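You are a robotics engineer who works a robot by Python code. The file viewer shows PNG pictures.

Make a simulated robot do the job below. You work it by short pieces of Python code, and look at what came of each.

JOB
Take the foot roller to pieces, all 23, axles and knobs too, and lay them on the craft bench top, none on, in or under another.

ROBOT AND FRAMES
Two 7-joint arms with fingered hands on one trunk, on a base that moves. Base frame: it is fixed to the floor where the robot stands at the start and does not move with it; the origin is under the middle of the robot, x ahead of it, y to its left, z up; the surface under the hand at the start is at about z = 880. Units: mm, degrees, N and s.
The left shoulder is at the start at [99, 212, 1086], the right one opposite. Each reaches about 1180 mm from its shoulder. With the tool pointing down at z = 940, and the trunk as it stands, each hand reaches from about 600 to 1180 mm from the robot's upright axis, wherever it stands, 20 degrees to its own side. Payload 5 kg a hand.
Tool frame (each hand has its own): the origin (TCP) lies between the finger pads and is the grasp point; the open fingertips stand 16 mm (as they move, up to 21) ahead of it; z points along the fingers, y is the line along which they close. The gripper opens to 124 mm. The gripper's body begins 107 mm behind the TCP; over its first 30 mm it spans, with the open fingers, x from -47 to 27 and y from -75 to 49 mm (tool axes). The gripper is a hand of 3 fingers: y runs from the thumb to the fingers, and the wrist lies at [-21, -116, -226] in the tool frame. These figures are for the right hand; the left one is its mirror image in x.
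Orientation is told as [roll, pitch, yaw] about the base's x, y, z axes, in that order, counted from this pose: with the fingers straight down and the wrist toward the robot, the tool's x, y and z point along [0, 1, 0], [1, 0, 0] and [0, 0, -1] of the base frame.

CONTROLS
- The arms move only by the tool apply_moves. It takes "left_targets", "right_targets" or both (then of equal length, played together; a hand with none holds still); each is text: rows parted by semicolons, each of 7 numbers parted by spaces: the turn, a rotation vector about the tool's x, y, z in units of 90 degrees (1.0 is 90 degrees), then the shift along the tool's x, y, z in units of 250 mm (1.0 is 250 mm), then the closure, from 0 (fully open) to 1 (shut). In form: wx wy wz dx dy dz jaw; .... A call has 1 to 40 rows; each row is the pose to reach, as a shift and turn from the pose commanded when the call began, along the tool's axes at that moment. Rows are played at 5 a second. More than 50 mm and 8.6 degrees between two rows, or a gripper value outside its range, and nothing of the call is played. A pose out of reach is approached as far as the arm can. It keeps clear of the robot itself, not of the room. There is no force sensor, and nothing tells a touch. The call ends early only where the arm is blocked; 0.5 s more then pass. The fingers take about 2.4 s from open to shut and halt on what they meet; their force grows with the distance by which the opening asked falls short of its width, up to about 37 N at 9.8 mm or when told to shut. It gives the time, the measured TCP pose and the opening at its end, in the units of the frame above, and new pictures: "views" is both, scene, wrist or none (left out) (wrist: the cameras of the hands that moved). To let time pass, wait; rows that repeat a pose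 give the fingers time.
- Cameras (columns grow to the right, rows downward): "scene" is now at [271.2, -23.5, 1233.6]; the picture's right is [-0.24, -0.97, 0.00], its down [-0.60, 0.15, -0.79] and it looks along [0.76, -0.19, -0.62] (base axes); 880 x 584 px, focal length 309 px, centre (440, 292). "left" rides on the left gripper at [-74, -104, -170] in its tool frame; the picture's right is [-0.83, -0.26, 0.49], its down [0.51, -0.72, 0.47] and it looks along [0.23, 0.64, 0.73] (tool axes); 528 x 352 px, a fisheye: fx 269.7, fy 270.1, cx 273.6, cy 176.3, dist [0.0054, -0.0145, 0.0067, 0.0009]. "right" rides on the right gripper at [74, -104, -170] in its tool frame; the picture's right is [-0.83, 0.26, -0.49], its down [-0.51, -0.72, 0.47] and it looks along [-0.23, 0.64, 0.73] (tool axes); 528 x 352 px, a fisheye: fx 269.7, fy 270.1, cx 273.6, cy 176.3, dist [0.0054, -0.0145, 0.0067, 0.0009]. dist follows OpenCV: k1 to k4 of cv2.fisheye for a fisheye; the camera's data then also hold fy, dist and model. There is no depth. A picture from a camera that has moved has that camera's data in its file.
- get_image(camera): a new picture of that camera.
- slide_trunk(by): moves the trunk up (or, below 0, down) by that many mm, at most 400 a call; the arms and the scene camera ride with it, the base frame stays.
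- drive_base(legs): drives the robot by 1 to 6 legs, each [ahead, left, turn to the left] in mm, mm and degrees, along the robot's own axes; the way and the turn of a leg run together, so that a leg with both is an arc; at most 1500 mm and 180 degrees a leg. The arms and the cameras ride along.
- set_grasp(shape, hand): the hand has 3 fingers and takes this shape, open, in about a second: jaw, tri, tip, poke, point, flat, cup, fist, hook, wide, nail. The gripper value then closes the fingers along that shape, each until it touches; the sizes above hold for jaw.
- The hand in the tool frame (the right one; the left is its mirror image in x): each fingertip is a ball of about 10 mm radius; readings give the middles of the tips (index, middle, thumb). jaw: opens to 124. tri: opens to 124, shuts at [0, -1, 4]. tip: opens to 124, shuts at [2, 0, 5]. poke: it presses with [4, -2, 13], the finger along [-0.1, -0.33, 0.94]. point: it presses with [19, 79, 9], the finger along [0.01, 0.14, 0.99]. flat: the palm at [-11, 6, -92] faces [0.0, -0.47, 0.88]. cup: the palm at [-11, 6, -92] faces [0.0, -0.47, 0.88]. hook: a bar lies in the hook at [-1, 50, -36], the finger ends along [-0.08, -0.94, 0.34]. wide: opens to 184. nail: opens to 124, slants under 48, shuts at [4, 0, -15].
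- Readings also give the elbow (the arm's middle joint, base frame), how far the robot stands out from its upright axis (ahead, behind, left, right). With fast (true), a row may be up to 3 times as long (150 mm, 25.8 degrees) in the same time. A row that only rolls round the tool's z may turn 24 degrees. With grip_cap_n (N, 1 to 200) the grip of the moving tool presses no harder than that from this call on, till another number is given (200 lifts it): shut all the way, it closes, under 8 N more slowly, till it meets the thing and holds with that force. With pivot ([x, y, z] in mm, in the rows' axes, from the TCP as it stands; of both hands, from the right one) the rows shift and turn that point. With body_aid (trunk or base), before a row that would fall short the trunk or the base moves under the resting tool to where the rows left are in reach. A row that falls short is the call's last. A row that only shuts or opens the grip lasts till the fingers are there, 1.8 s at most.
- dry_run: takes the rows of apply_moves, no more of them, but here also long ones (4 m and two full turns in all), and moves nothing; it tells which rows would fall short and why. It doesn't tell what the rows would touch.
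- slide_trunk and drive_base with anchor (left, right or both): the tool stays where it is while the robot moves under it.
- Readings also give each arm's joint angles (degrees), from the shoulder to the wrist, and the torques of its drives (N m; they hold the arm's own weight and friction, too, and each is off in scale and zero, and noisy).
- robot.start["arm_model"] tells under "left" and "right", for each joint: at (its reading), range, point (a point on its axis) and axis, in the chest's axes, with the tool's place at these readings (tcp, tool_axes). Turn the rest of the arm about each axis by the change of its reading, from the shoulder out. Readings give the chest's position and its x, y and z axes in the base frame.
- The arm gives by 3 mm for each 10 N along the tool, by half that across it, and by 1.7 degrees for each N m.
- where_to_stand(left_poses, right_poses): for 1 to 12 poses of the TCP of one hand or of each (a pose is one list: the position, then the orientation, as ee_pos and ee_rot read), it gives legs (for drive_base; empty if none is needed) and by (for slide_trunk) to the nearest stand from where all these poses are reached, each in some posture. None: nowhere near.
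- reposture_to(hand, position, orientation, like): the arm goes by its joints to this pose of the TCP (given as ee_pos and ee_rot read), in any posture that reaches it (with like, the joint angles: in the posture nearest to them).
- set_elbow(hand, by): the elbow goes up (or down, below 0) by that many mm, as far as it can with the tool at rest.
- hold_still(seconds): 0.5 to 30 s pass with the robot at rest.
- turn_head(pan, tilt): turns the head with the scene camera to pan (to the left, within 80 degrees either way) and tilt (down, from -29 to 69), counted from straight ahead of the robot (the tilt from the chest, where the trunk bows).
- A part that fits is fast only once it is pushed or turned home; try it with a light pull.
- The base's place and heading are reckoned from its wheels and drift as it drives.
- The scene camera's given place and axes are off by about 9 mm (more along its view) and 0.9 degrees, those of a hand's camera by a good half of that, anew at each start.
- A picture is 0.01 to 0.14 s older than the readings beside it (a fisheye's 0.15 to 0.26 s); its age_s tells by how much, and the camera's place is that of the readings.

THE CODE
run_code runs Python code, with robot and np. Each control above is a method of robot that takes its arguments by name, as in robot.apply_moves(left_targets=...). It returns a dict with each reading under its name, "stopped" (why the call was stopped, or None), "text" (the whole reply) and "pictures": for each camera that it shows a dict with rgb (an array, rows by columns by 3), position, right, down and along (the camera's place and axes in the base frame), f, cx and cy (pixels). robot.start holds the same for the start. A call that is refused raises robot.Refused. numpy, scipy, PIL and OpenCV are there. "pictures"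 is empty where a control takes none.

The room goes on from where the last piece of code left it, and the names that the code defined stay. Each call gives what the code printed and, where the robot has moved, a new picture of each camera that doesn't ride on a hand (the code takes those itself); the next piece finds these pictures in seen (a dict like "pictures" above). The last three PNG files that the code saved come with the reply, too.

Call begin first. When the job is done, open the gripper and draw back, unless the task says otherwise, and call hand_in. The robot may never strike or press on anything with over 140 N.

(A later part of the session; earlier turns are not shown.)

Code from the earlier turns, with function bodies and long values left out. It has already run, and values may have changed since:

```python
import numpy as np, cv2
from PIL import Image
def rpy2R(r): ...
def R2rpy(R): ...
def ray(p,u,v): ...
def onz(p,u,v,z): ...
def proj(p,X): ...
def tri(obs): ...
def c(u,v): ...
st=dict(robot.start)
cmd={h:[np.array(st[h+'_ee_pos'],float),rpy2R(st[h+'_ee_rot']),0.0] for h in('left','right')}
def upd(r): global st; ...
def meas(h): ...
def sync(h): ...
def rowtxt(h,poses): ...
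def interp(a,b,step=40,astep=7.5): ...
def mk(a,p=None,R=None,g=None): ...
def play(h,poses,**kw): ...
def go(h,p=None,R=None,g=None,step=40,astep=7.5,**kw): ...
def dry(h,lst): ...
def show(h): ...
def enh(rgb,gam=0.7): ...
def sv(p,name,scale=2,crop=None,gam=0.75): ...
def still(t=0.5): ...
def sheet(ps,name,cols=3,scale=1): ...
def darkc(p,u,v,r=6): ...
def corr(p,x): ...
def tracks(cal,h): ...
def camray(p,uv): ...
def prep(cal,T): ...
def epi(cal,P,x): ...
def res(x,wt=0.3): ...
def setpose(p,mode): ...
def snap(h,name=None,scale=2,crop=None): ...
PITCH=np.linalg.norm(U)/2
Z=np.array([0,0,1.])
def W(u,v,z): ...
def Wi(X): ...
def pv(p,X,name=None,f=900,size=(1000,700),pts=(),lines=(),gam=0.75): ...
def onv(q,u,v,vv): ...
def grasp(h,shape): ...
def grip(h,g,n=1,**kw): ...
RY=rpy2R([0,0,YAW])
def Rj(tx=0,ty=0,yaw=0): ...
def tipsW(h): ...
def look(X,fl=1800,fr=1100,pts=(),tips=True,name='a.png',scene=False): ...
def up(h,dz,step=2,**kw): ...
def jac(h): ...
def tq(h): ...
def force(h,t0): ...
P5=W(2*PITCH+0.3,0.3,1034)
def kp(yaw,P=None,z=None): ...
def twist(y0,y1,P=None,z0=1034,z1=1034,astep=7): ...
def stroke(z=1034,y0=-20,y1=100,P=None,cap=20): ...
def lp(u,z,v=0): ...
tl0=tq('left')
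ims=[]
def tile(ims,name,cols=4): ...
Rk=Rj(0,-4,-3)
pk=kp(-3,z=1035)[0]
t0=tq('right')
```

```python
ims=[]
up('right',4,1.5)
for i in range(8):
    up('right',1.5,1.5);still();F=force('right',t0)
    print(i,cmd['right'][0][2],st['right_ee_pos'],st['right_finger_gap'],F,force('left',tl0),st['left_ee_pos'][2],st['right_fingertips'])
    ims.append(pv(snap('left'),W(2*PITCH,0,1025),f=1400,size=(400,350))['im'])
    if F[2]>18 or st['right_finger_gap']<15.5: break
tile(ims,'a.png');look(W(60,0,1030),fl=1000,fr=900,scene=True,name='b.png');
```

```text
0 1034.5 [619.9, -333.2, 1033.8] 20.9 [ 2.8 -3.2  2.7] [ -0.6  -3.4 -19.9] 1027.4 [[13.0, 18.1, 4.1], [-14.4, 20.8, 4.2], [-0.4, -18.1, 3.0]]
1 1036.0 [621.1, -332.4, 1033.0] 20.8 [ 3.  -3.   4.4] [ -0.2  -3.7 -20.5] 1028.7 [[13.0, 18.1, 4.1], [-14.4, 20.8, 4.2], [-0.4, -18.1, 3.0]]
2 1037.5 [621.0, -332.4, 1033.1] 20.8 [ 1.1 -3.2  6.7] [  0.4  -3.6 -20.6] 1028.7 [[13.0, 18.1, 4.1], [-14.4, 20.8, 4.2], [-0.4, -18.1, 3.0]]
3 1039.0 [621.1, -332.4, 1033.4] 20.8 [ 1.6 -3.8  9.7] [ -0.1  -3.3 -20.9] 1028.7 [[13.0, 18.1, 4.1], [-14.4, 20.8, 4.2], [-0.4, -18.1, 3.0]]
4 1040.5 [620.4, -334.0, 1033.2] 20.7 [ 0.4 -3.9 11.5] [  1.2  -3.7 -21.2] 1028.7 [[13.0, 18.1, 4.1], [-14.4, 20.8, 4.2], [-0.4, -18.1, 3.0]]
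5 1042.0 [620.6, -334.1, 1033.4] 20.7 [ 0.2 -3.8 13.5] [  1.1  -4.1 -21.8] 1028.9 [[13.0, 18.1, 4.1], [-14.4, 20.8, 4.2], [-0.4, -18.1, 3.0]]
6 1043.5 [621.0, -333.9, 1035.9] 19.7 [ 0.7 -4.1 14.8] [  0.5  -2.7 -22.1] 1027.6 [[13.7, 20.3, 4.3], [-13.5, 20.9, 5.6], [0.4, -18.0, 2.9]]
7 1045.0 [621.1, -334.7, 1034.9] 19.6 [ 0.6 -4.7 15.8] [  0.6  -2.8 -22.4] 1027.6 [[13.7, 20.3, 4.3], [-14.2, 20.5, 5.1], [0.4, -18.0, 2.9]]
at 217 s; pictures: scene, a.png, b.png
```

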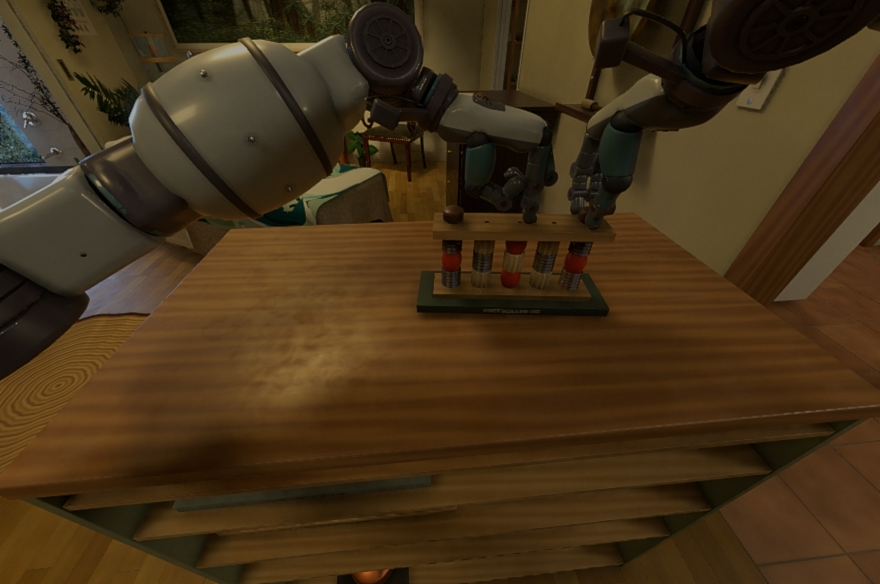

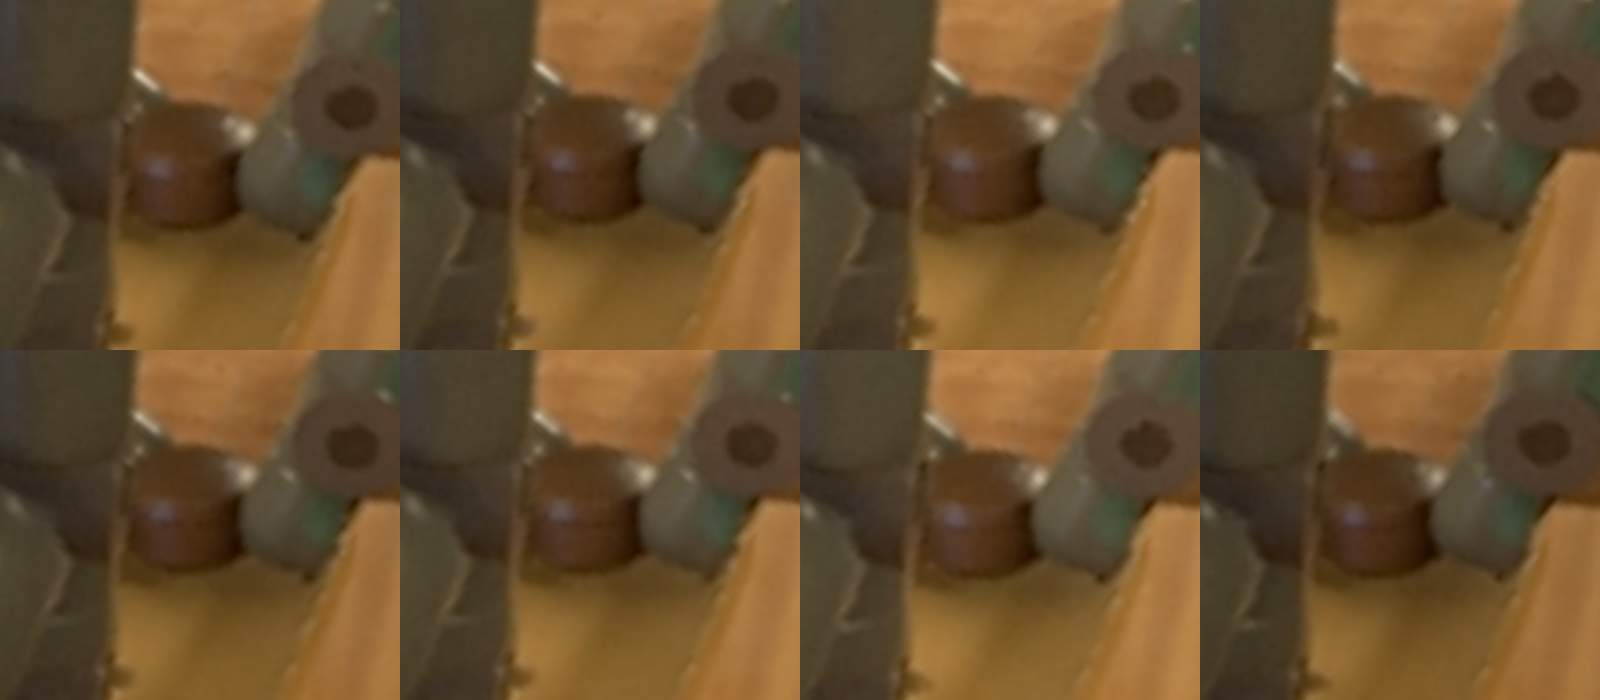

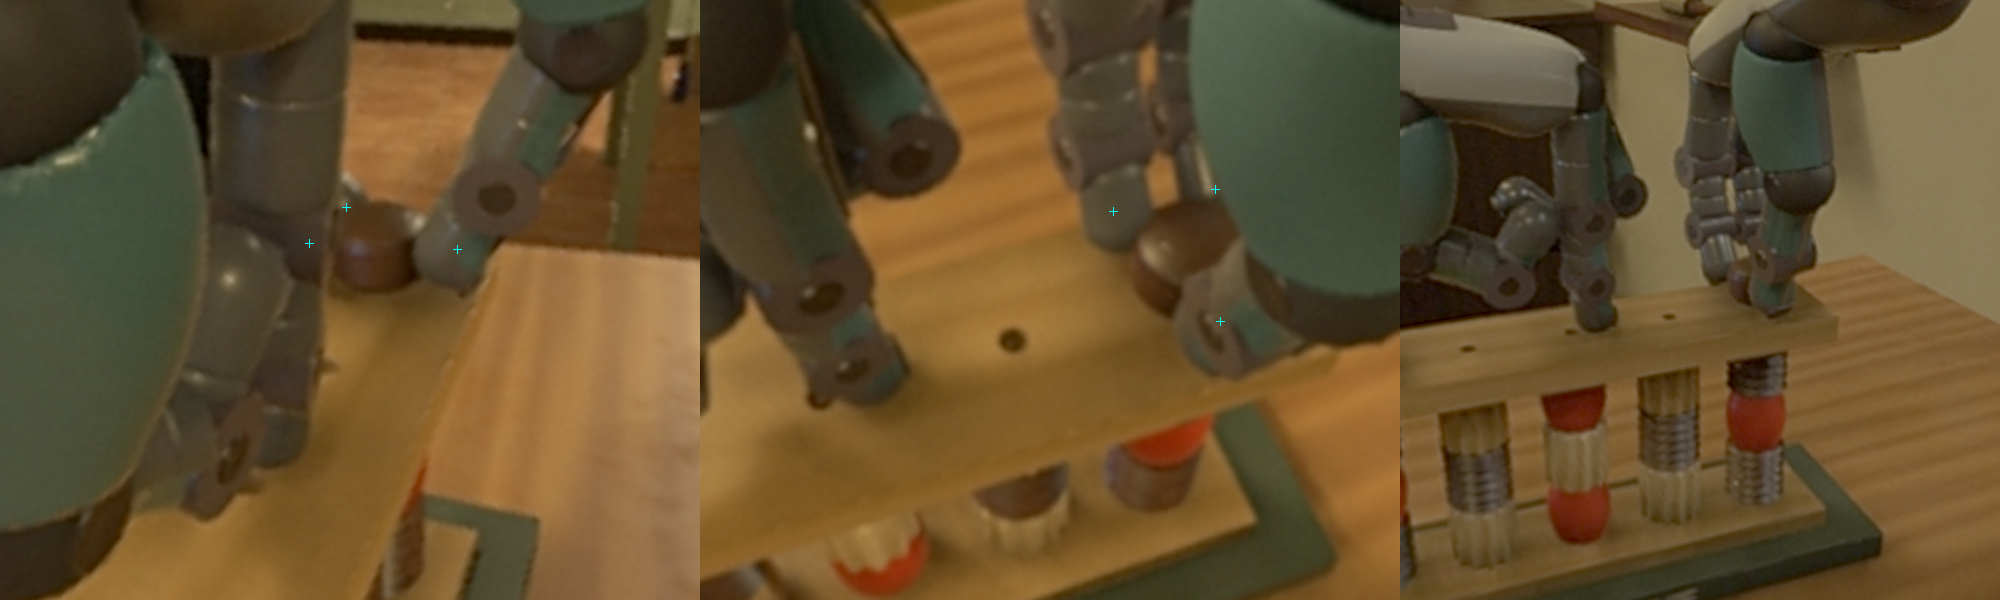

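```python
pk[2]=1034;go('right',pk,step=2);grip('right',0.66,2);go('right',*kp(-3,z=1037),step=2)
go('left',*lp(12,1025),step=3);go('left',*lp(12,1060),step=10)
RLo=Rj(0,-40,-75);po=W(-20,55,1085)
t=dry('left',[(po,RLo)]);print(t)
if 'every row' in t: go('left',po,RLo,step=20)
twist(-3,-20,z0=1037,z1=1037);still();ks=[snap('left','a.png')]
pv(ks[0],W(2*PITCH,0,1025),'b.png',f=2000,size=(900,700));
```

```text
every row is in reach
left fingertips at the last pose, as now bent (base frame): [[706.0, -242.0, 1083.0], [723.0, -200.0, 1125.0], [702.0, -204.0, 1121.0]]
at 228 s; pictures: scene, a.png, b.png
```

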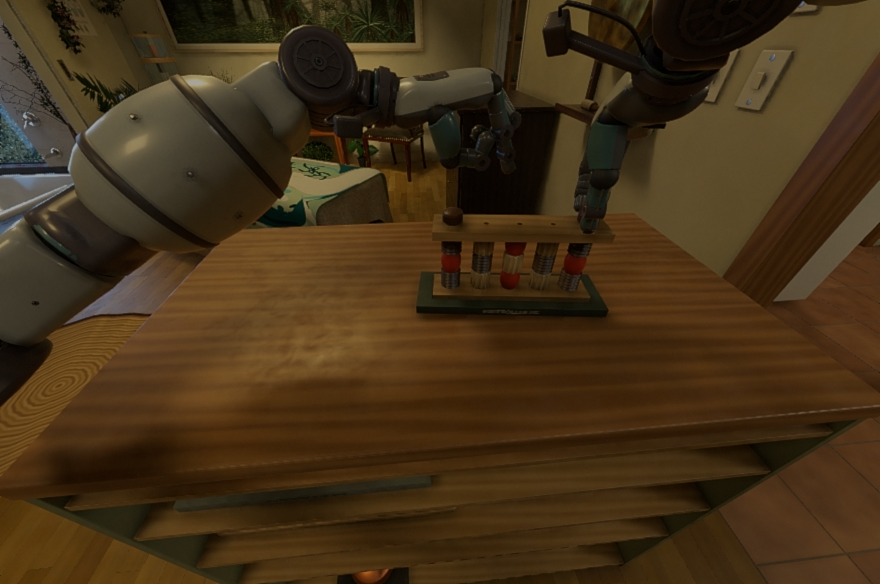

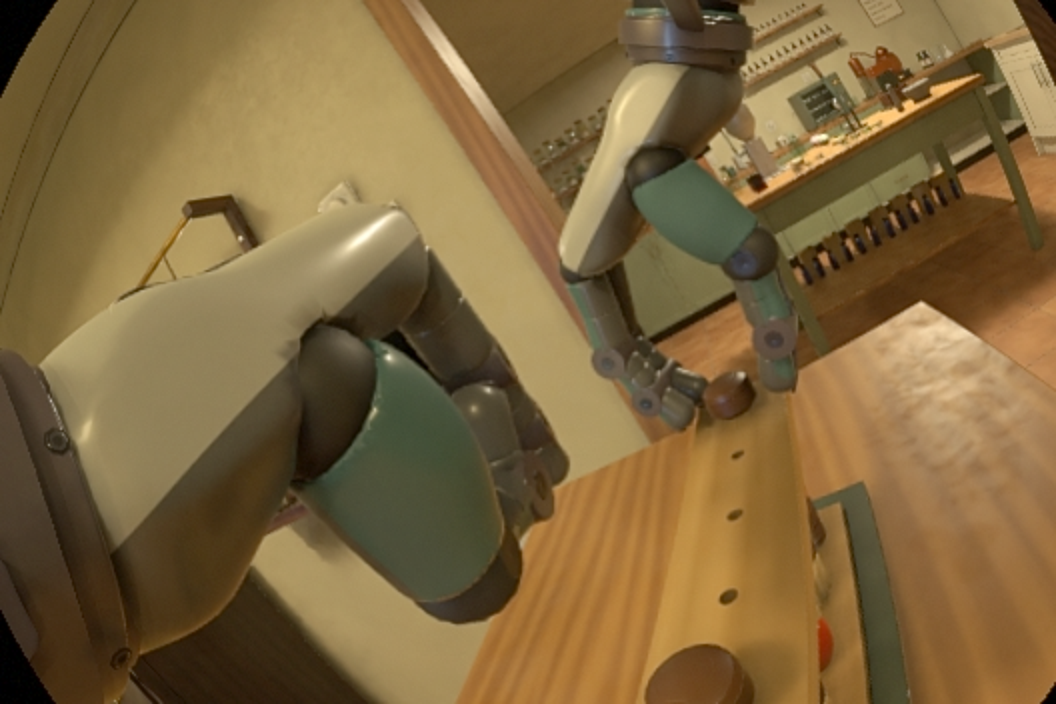

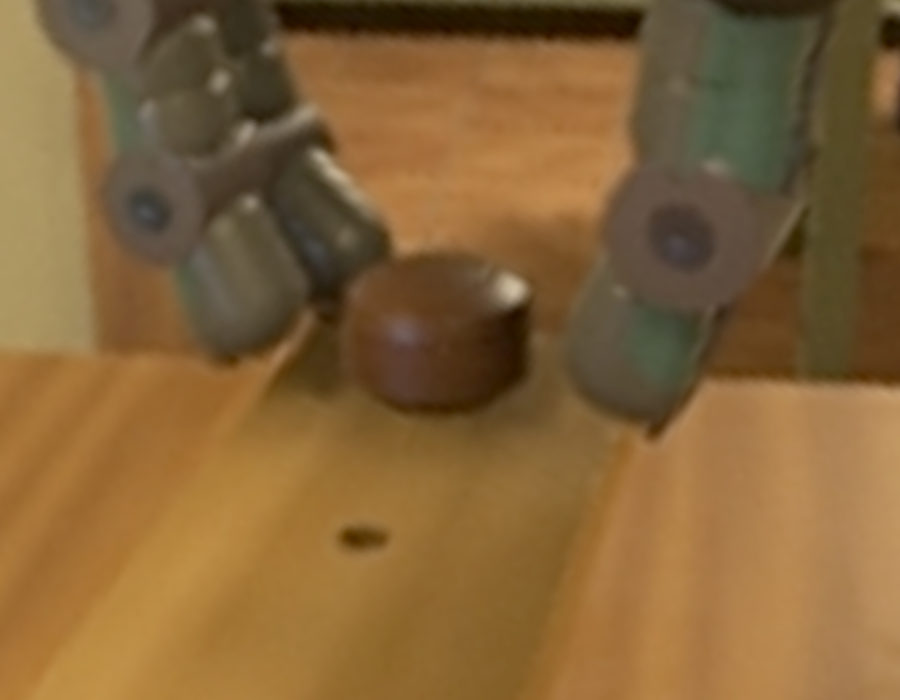

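```python
for i in range(6):
    stroke(z=1033.5,cap=25)
    if i%2: ks.append(snap('left'))
tile([pv(k,W(2*PITCH,0,1018),f=2400,size=(450,500))['im'] for k in ks],'a.png')
```

```text
19.6 19.8 [0.3 2.5 0.2]
22.4 20.6 [ 1.4 -0.5  2. ]
21.3 20.3 [0.4 0.6 1.1]
20.4 19.6 [0.9 0.9 1.1]
19.4 18.3 [0.8 2.3 0.8]
19.1 18.4 [0.4 1.8 0. ]
at 310 s; pictures: scene, a.png
```

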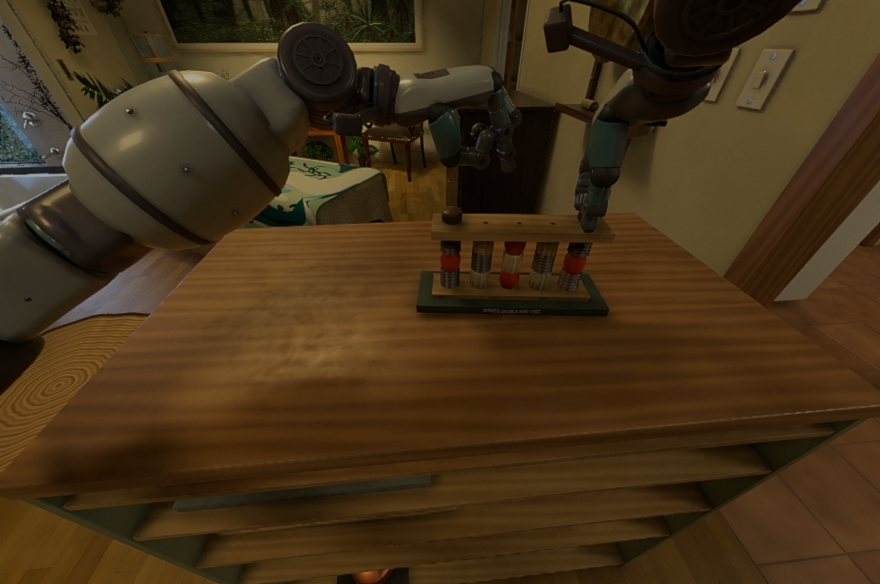

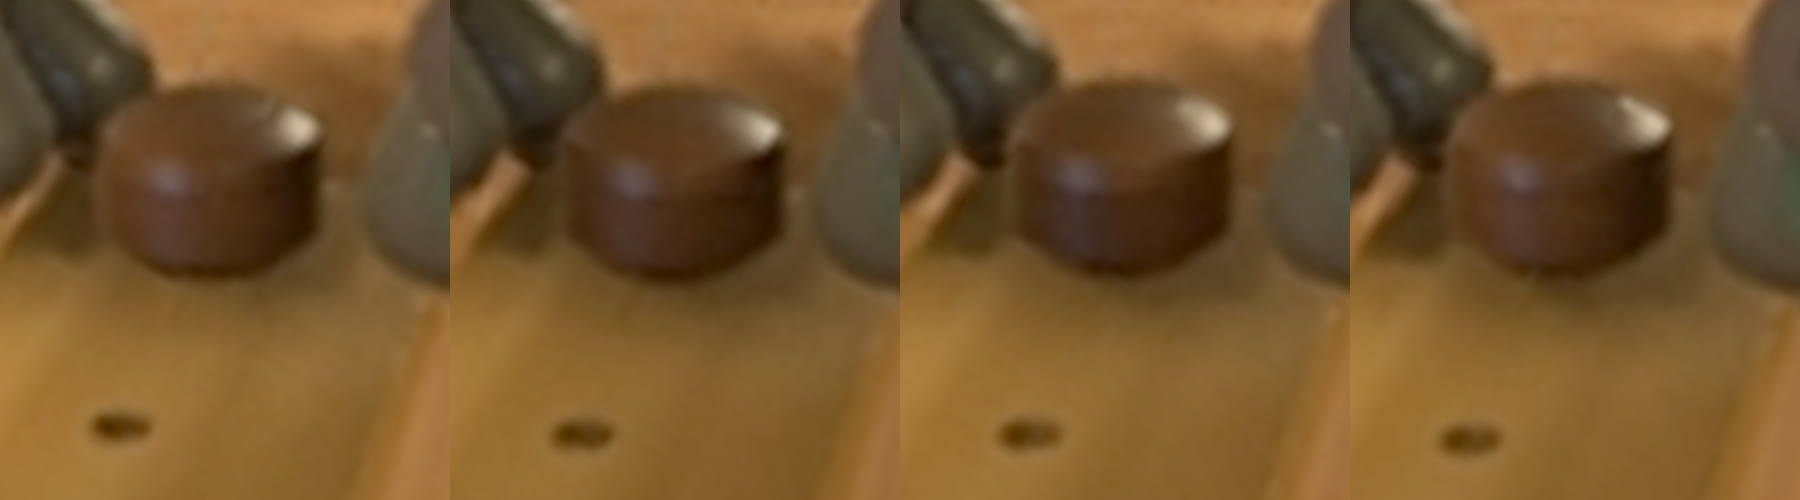

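```python
def holepix(p,u,r=5):
    uv=proj(p,W(u,0,1016))[0];return np.array(darkc(p,*uv,r=r))
def shift(pa,pb,X,half=10,sr=6,k=6):
    "image shift (px) of the patch round X from pa to pb"
    u,v=np.round(proj(pa,X)[0]).astype(int)
    def cut(p,h): 
        a=cv2.copyMakeBorder(p['rgb'],40,40,40,40,cv2.BORDER_REPLICATE)[v+40-h:v+40+h+1,u+40-h:u+40+h+1].astype(np.float32)
        return cv2.resize(a,None,fx=k,fy=k,interpolation=cv2.INTER_CUBIC)
    m=cv2.matchTemplate(cut(pb,half+sr),cut(pa,half),cv2.TM_CCOEFF_NORMED);_,mx,_,lc=cv2.minMaxLoc(m)
    return (np.array(lc)/k-sr),mx
def upvec(p,X): return proj(p,X+Z)[0]-proj(p,X)[0]
def rise(pa,pb,X,half=10,sr=6):
    d,mx=shift(pa,pb,X,half,sr);e=upvec(pa,X);return d@e/(e@e)
turns=(25+110+360+720)/360
def stroke2(z,P,probe,y0=-20,y1=100,cap=25):
    global turns
    go('right',*kp(y0,P,z=z),step=3);grip('right',0.74)
    grip('right',1.0,2,grip_cap_n=cap);g=st['right_finger_gap']
    twist(y0,y1,P,z0=z,z1=z+0.35);turns+=(y1-y0)/360;still()
    a=snap('left');t0=tq('right');up('right',4.5,1.5);still();b=snap('left');F=force('right',t0)[2]
    r=[rise(a,b,W(u,0,1016),7) for u in probe]
    print('turns %.2f gap %.1f %.1f rail rise'%(turns,g,st['right_finger_gap']),np.round(r,2).tolist(),'F %.1f'%F)
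    if r[0]<0.5: return False
    up('right',-4.5,1.5)
    grip('right',0.66,2);go('right',*kp(y1,P,z=z+2),step=3)
    twist(y1,y0,P,z0=z+2,z1=z+2);still();ks.append(snap('left'));return True
zk=1036
for i in range(3):
    if not stroke2(zk,P5,(0,-PITCH)): print('free?');break
    zk+=0.35
tile([pv(k,W(2*PITCH,0,1018),f=2400,size=(450,500))['im'] for k in ks[3:]],'a.png')
```

```text
turns 3.71 gap 19.8 18.7 rail rise [1.18, 0.32] F 3.2
turns 4.04 gap 19.5 18.6 rail rise [0.96, 0.6] F 3.8
turns 4.38 gap 20.0 21.3 rail rise [0.09, 0.09] F 0.0
free?
at 352 s; pictures: scene, a.png
```

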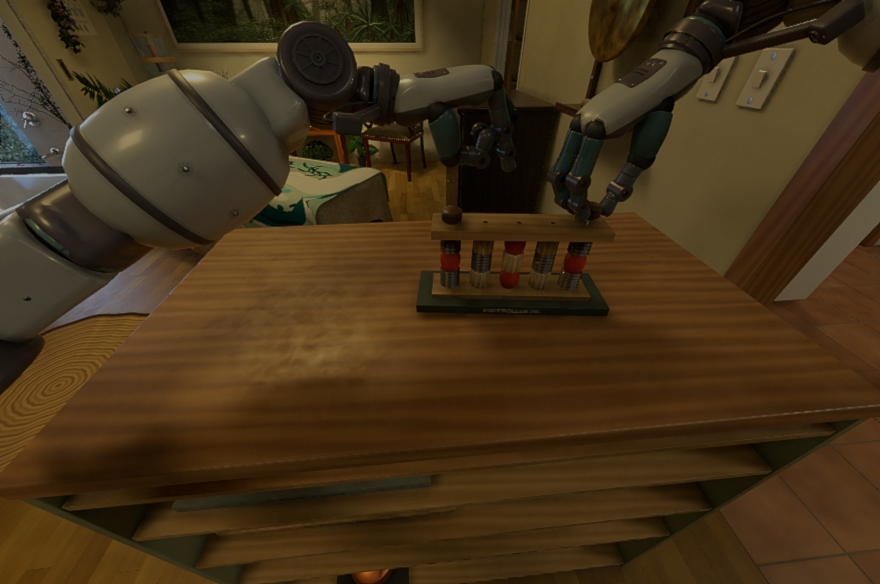

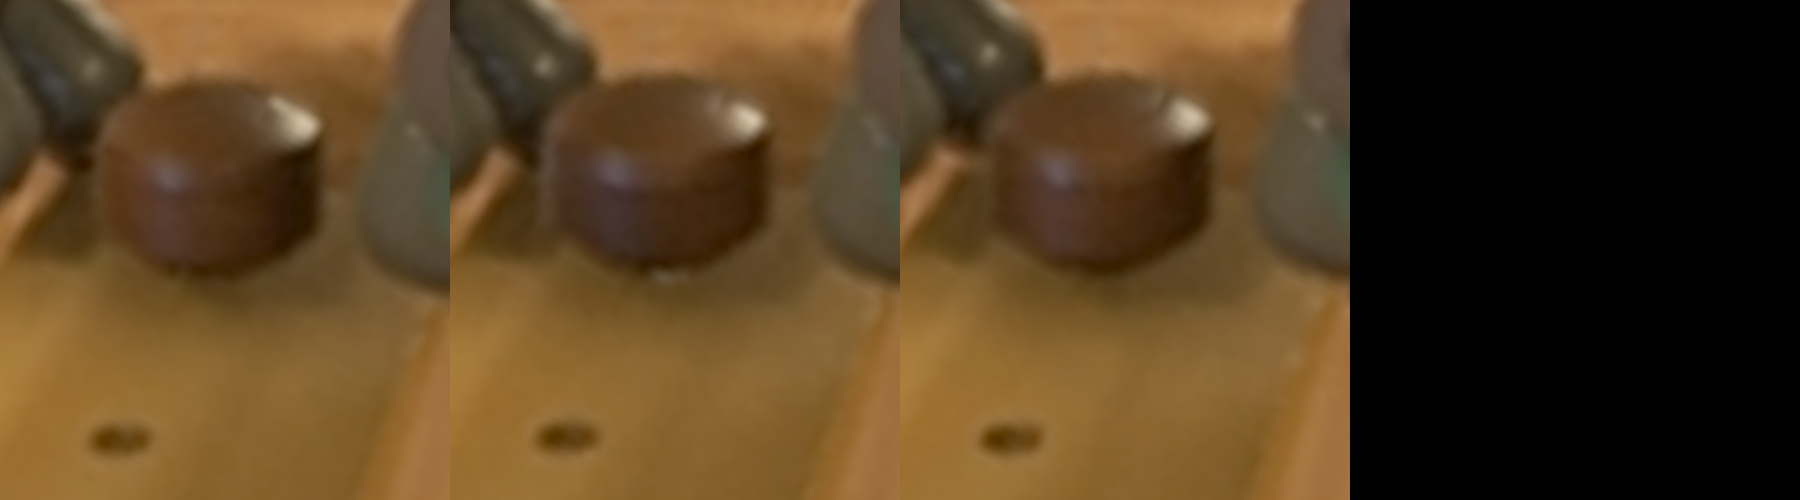

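```python
t0=tq('right');up('right',5,1.5);still();print(force('right',t0),st['right_finger_gap'])
look(W(2*PITCH,0,1030),fl=1400,fr=1200,scene=True,name='a.png')
if force('right',t0)[2]<2.5:
    up('right',25,4);go('right',R=Rj(yaw=0),astep=6);still();show('right');print(st['right_fingertips'])
    look(W(2*PITCH,0,1045),fl=1400,fr=1200,scene=True,name='b.png');
```

```text
[ 0.  -0.1 -0.2] 21.3
right t 359.8 pos [623.7, -334.1, 1072.6] rot [0.0, 0.1, -16.4] gap 20.2 err [1.3 2.8 1.1] q [33.9, 129.3, 16.9, 126.8, 93.7, -58.5, 69.5] elb [154.3, -576.8, 1383.2]
[[11.4, 19.7, 4.5], [-11.8, 20.1, 4.4], [1.7, -20.1, 3.4]]
at 360 s; pictures: scene, a.png, b.png
```

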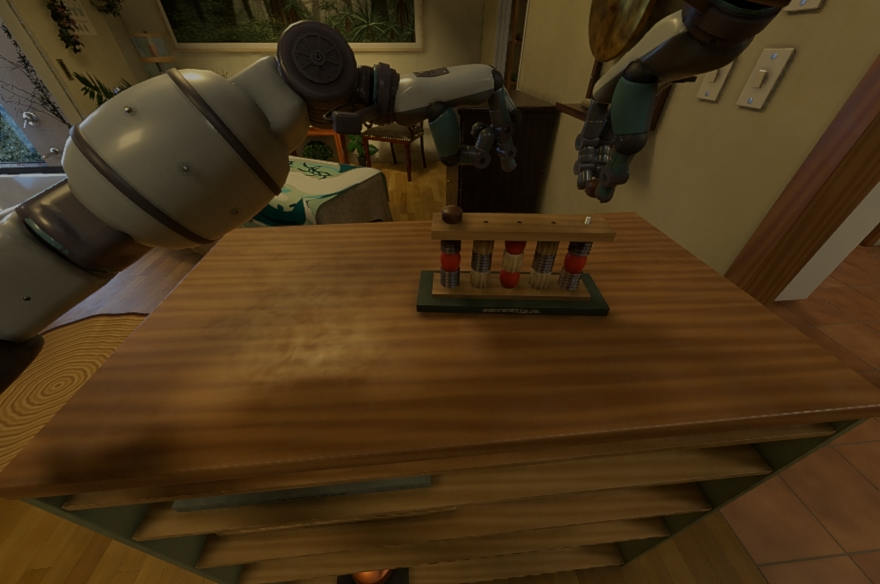

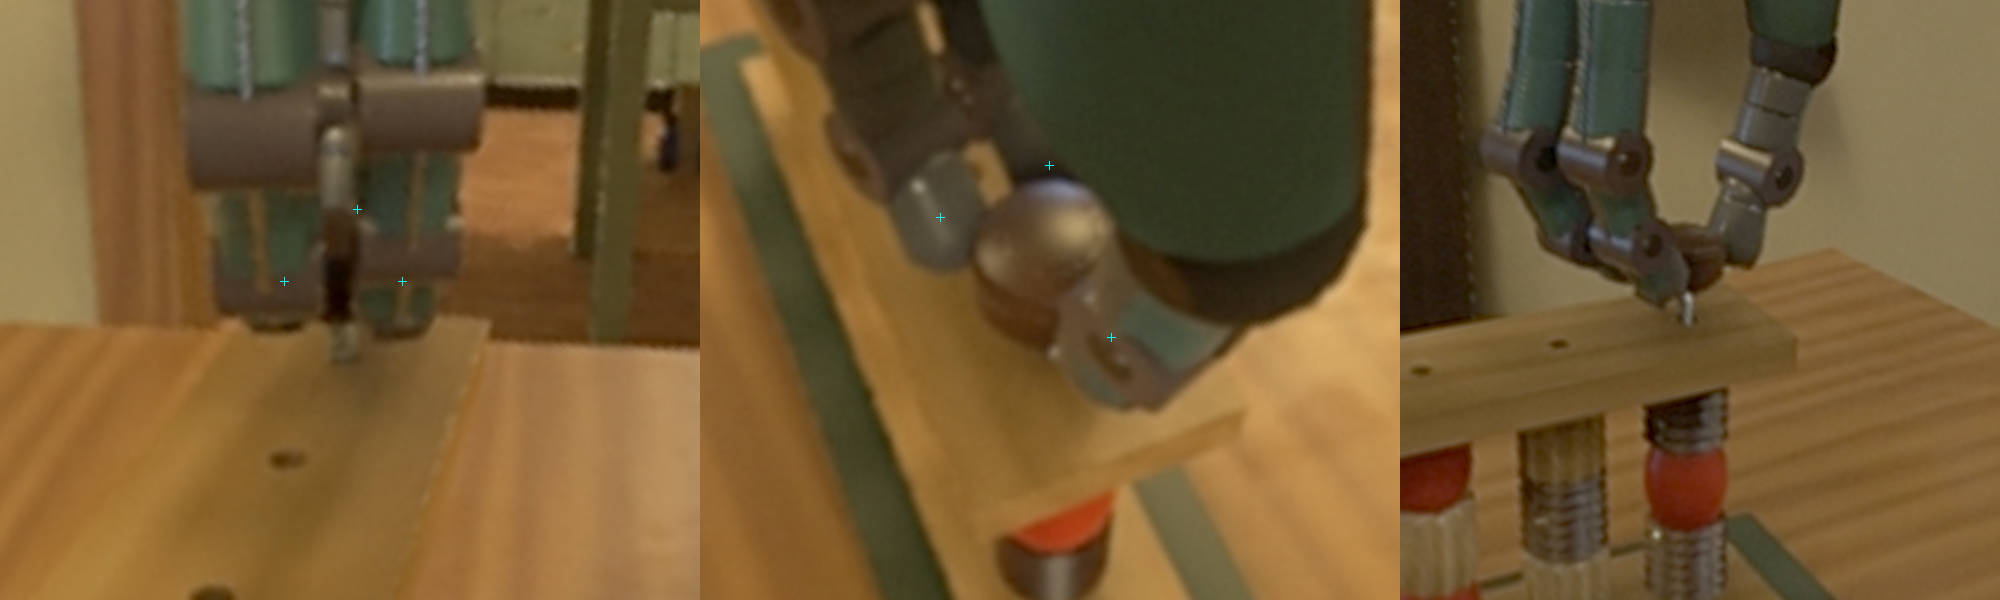

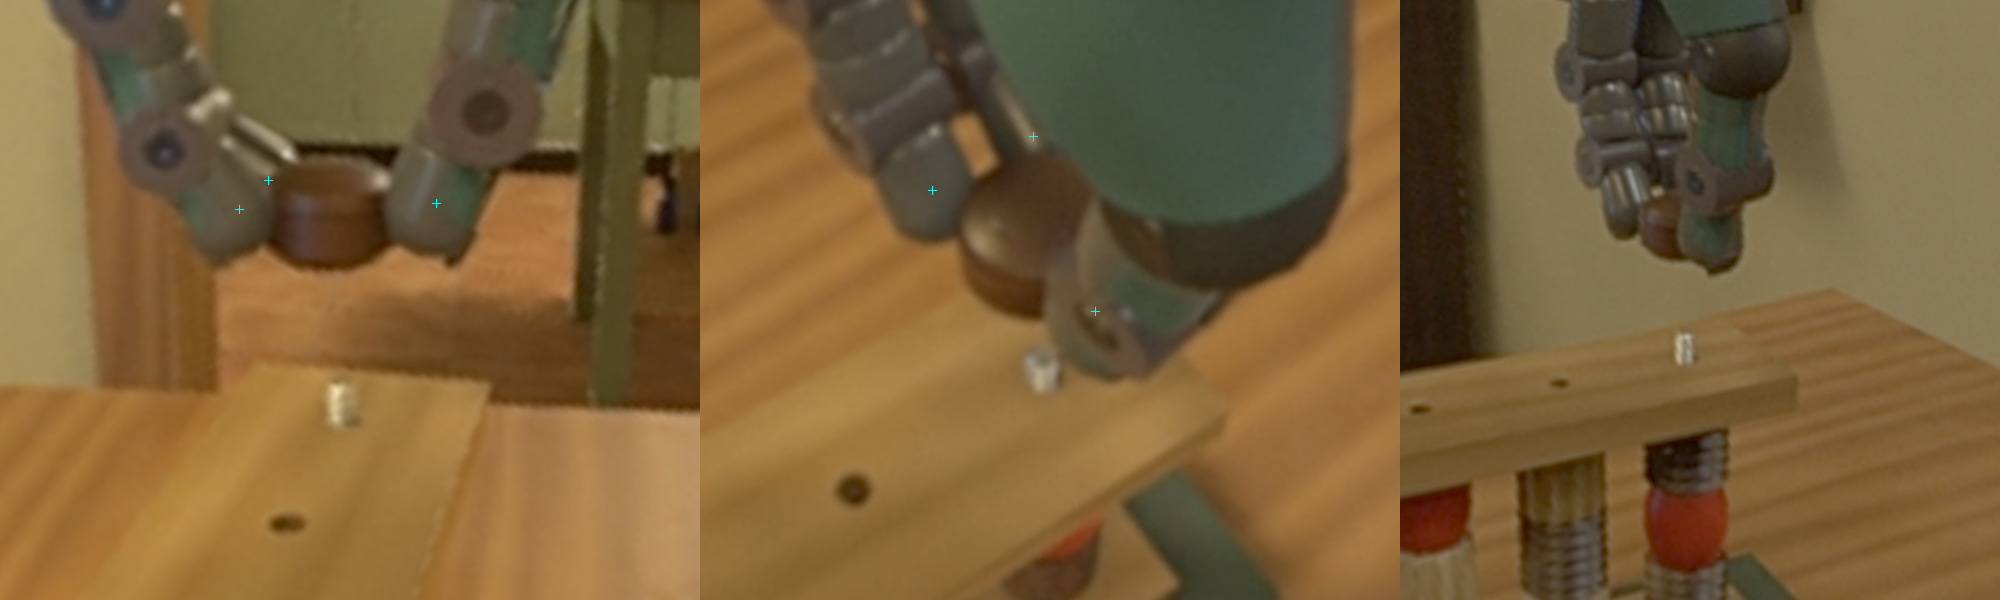

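```python
def touch(h,zstart,zmin,thr=2.0,step=1.5,verbose=True):
    p=cmd[h][0].copy();p[2]=zstart+3;go(h,p,step=12);p=p.copy();p[2]=zstart;go(h,p,step=1.5);still()
    t0=tq(h);log=[]
    while cmd[h][0][2]>zmin:
        up(h,-step,step);still();F=force(h,t0)[2];log.append((round(cmd[h][0][2],1),st[h+'_ee_pos'][2],round(F,1)))
        if F<-thr: break
    if verbose: print(' '.join('(%.1f %.1f %.1f)'%x for x in log))
    return F<-thr
print(dry('right',[(W(270,240,1070),RY),(W(270,240,895),RY)]))
go('right',W(270,240,1070),RY,step=30);go('right',W(270,240,930),RY,step=25)
print(touch('right',906,888))
show('right');look(W(270,240,890),fl=2500,fr=1200,scene=True,name='b.png');
```

```text
every row is in reach
right fingertips at the last pose, as now bent (base frame): [[826.0, -563.0, 891.0], [819.0, -586.0, 891.0], [785.0, -562.0, 892.0]]
(904.5 905.8 0.1) (903.0 904.4 -0.3) (901.5 902.9 -0.1) (900.0 900.8 -0.3) (898.5 898.8 0.2) (897.0 897.7 -0.0) (895.5 895.3 0.3) (894.0 895.0 -2.1)
True
right t 373.9 pos [802.6, -568.0, 895.0] rot [0.2, 0.2, -16.3] gap 21.6 err [0.1 2.3 1. ] q [3.4, 121.9, 15.1, 93.9, 89.1, -38.0, 45.9] elb [273.9, -611.2, 1272.0]
at 374 s; pictures: scene, b.png
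```

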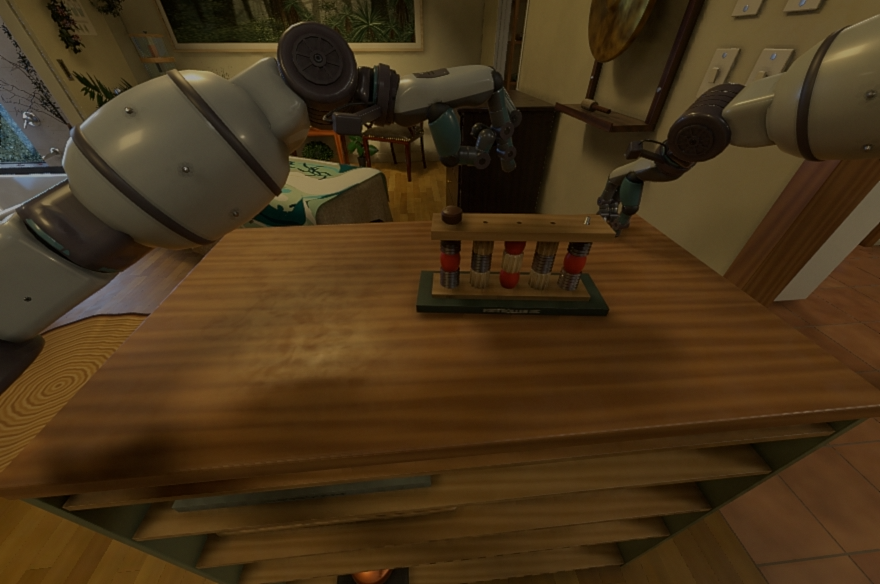

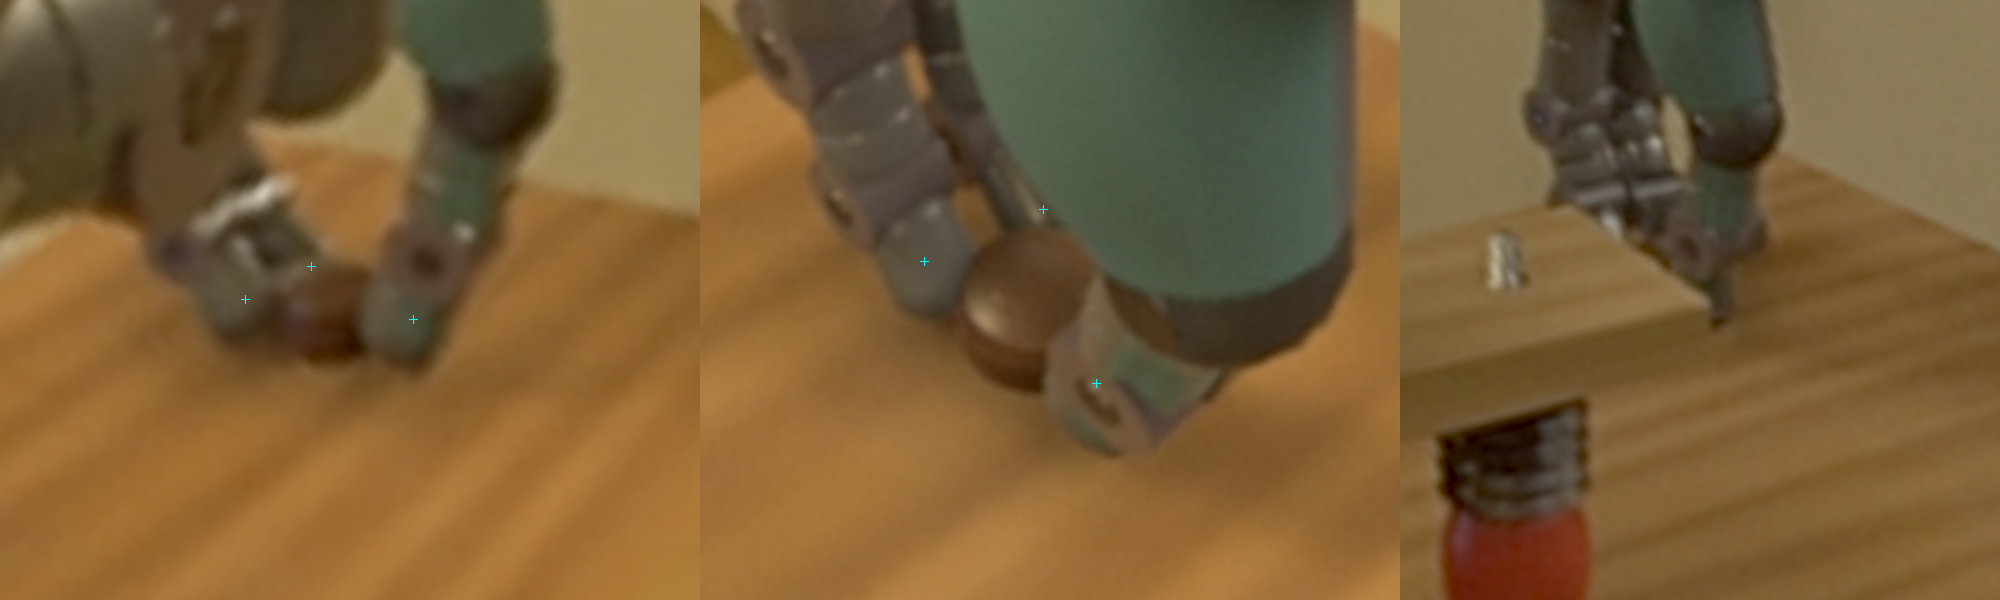

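```python
up('right',1,1);grip('right',0.8,1);grip('right',0.64,2);up('right',20,5);up('right',60,20);still()
pv(snap('right'),W(270,240,890),'a.png',f=900,size=(700,500))
placed={'knobR':W(270,240,880)}
go('left',W(-150,50,1130),RLo,step=30);go('left',W(-270,50,1050),RLo,step=30);show('left')
P1=W(-2*PITCH+0.3,0.3,1034)
print(dry('right',[(W(270,240,1090),RY),kp(0,P1,1090),kp(-20,P1,1035),kp(40,P1,1035),kp(100,P1,1035)]))
go('right',W(270,240,1090),RY,step=30);go('right',*kp(0,P1,1090),step=40);go('right',*kp(0,P1,1060),step=10);still();show('right')
look(W(-2*PITCH,0,1030),fl=1200,fr=1200,scene=True,name='b.png',pts=[W(-2*PITCH,0,1036),W(-126,-28,1016),W(-126,28,1016)]);
```

```text
left t 382.1 pos [775.0, 2.3, 1048.9] rot [0.0, -40.1, -91.7] gap 0.0 err [-0.5  0.8 -1.1] q [107.6, 37.6, -50.7, 89.4, 129.6, -61.6, -50.5] elb [483.0, 481.7, 961.8]
every row is in reach
right fingertips at the last pose, as now bent (base frame): [[670.0, -117.0, 1031.0], [694.0, -120.0, 1031.0], [674.0, -183.0, 1033.0]]
right t 387.7 pos [678.6, -148.1, 1062.3] rot [0.2, 0.1, -16.3] gap 44.5 err [1.7 2.1 2.3] q [2.3, 138.7, 53.3, 121.6, 88.4, -72.0, 89.5] elb [332.1, -504.1, 1373.0]
at 388 s; pictures: scene, a.png, b.png
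```

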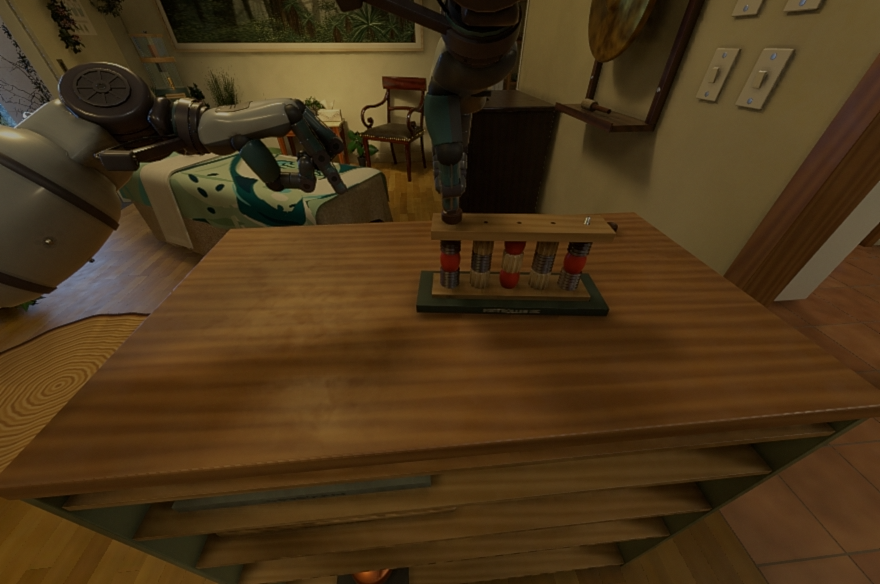

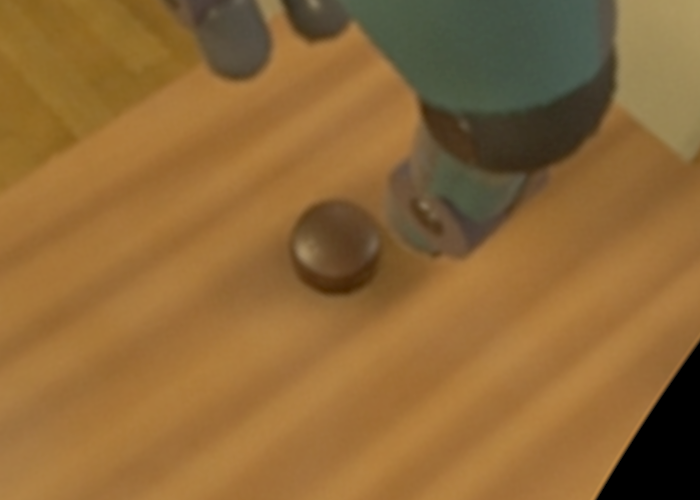

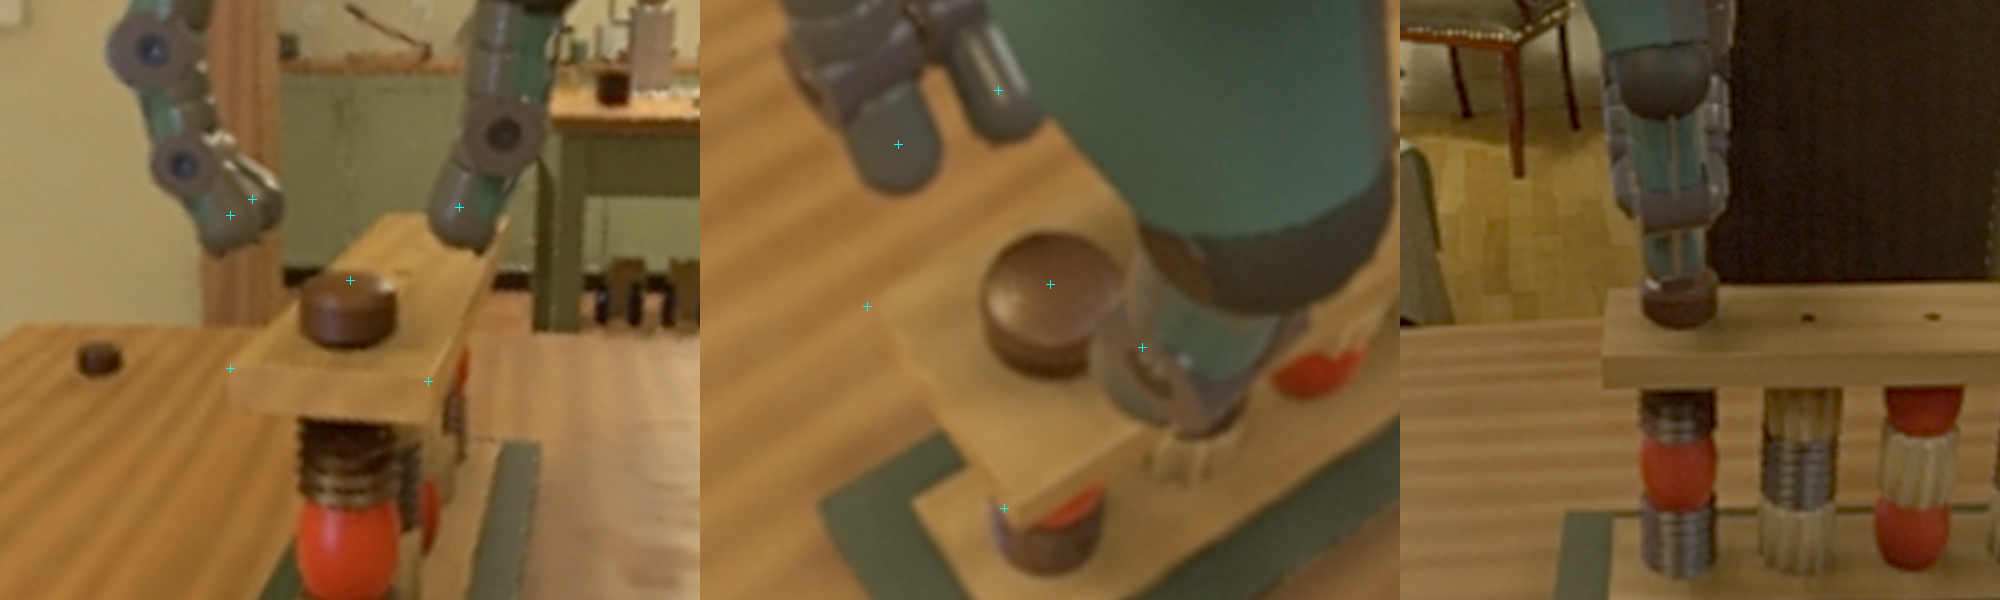

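```python
P1=W(-2*PITCH+0.3,0.3,1034)-np.array([0.8,1.2,0])
def stroke2(z,P,probe,y0=-10,y1=110,cap=25,test=True):
    global turns
    go('right',*kp(y0,P,z=z),step=3);grip('right',0.74)
    grip('right',1.0,2,grip_cap_n=cap);g=st['right_finger_gap'];tp=st['right_fingertips']
    if not twist(y0,y1,P,z0=z,z1=z+0.35): return False
    turns+=(y1-y0)/360;still()
    if test:
        a=snap('left');t0=tq('right');up('right',4.5,1.5);still();b=snap('left');F=force('right',t0)[2]
        r=rise(a,b,probe,9)
        print('turns %.2f gap %.1f %.1f rise %.2f F %.1f'%(turns,g,st['right_finger_gap'],r,F),tp)
        if r<0.6: return False
        up('right',-4.5,1.5)
    else: print('turns %.2f gap %.1f %.1f'%(turns,g,st['right_finger_gap']),tp,meas('right')[0]-cmd['right'][0])
    grip('right',0.66,2);go('right',*kp(y1,P,z=z+2),step=3)
    if not twist(y1,y0,P,z0=z+2,z1=z+2): return False
    still();ks.append(snap('left'));return True
go('right',*kp(-10,P1,1037),step=6);still();ks=[snap('left')];turns=0;zk=1033
for i in range(4):
    if not stroke2(zk,P1,W(-111,0,969),test=(i>=3),cap=30 if i==0 else 25): print('free?');break
    zk+=0.3
tile([pv(k,W(-2*PITCH,0,1018),f=2400,size=(450,500))['im'] for k in ks[::2]],'a.png');show('right')
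```

```text
turns 0.33 gap 21.7 20.5 [[12.1, 18.0, 3.4], [-13.3, 17.2, 3.9], [0.2, -21.5, 3.7]] [0.1 0.4 2.5]
turns 0.67 gap 20.5 19.8 [[12.2, 20.2, 5.2], [-11.5, 19.4, 5.3], [0.8, -19.0, 3.1]] [1.4 0.4 1.8]
turns 1.00 gap 21.2 19.9 [[12.2, 20.1, 6.3], [-13.3, 20.3, 5.8], [0.3, -20.5, 3.1]] [0.3 0.6 0.9]
turns 1.33 gap 22.2 20.5 rise 0.20 F 5.0 [[11.6, 18.9, 3.9], [-13.2, 19.1, 3.5], [0.4, -19.6, 3.1]]
free?
right t 442.5 pos [677.9, -153.5, 1036.6] rot [-0.2, -0.1, 93.6] gap 20.5 err [ 0.6 -0.5 -2.1] q [-26.2, 127.2, 76.9, 102.1, 134.7, -69.4, -49.2] elb [388.5, -569.1, 1211.0]
at 443 s; pictures: scene, a.png
```

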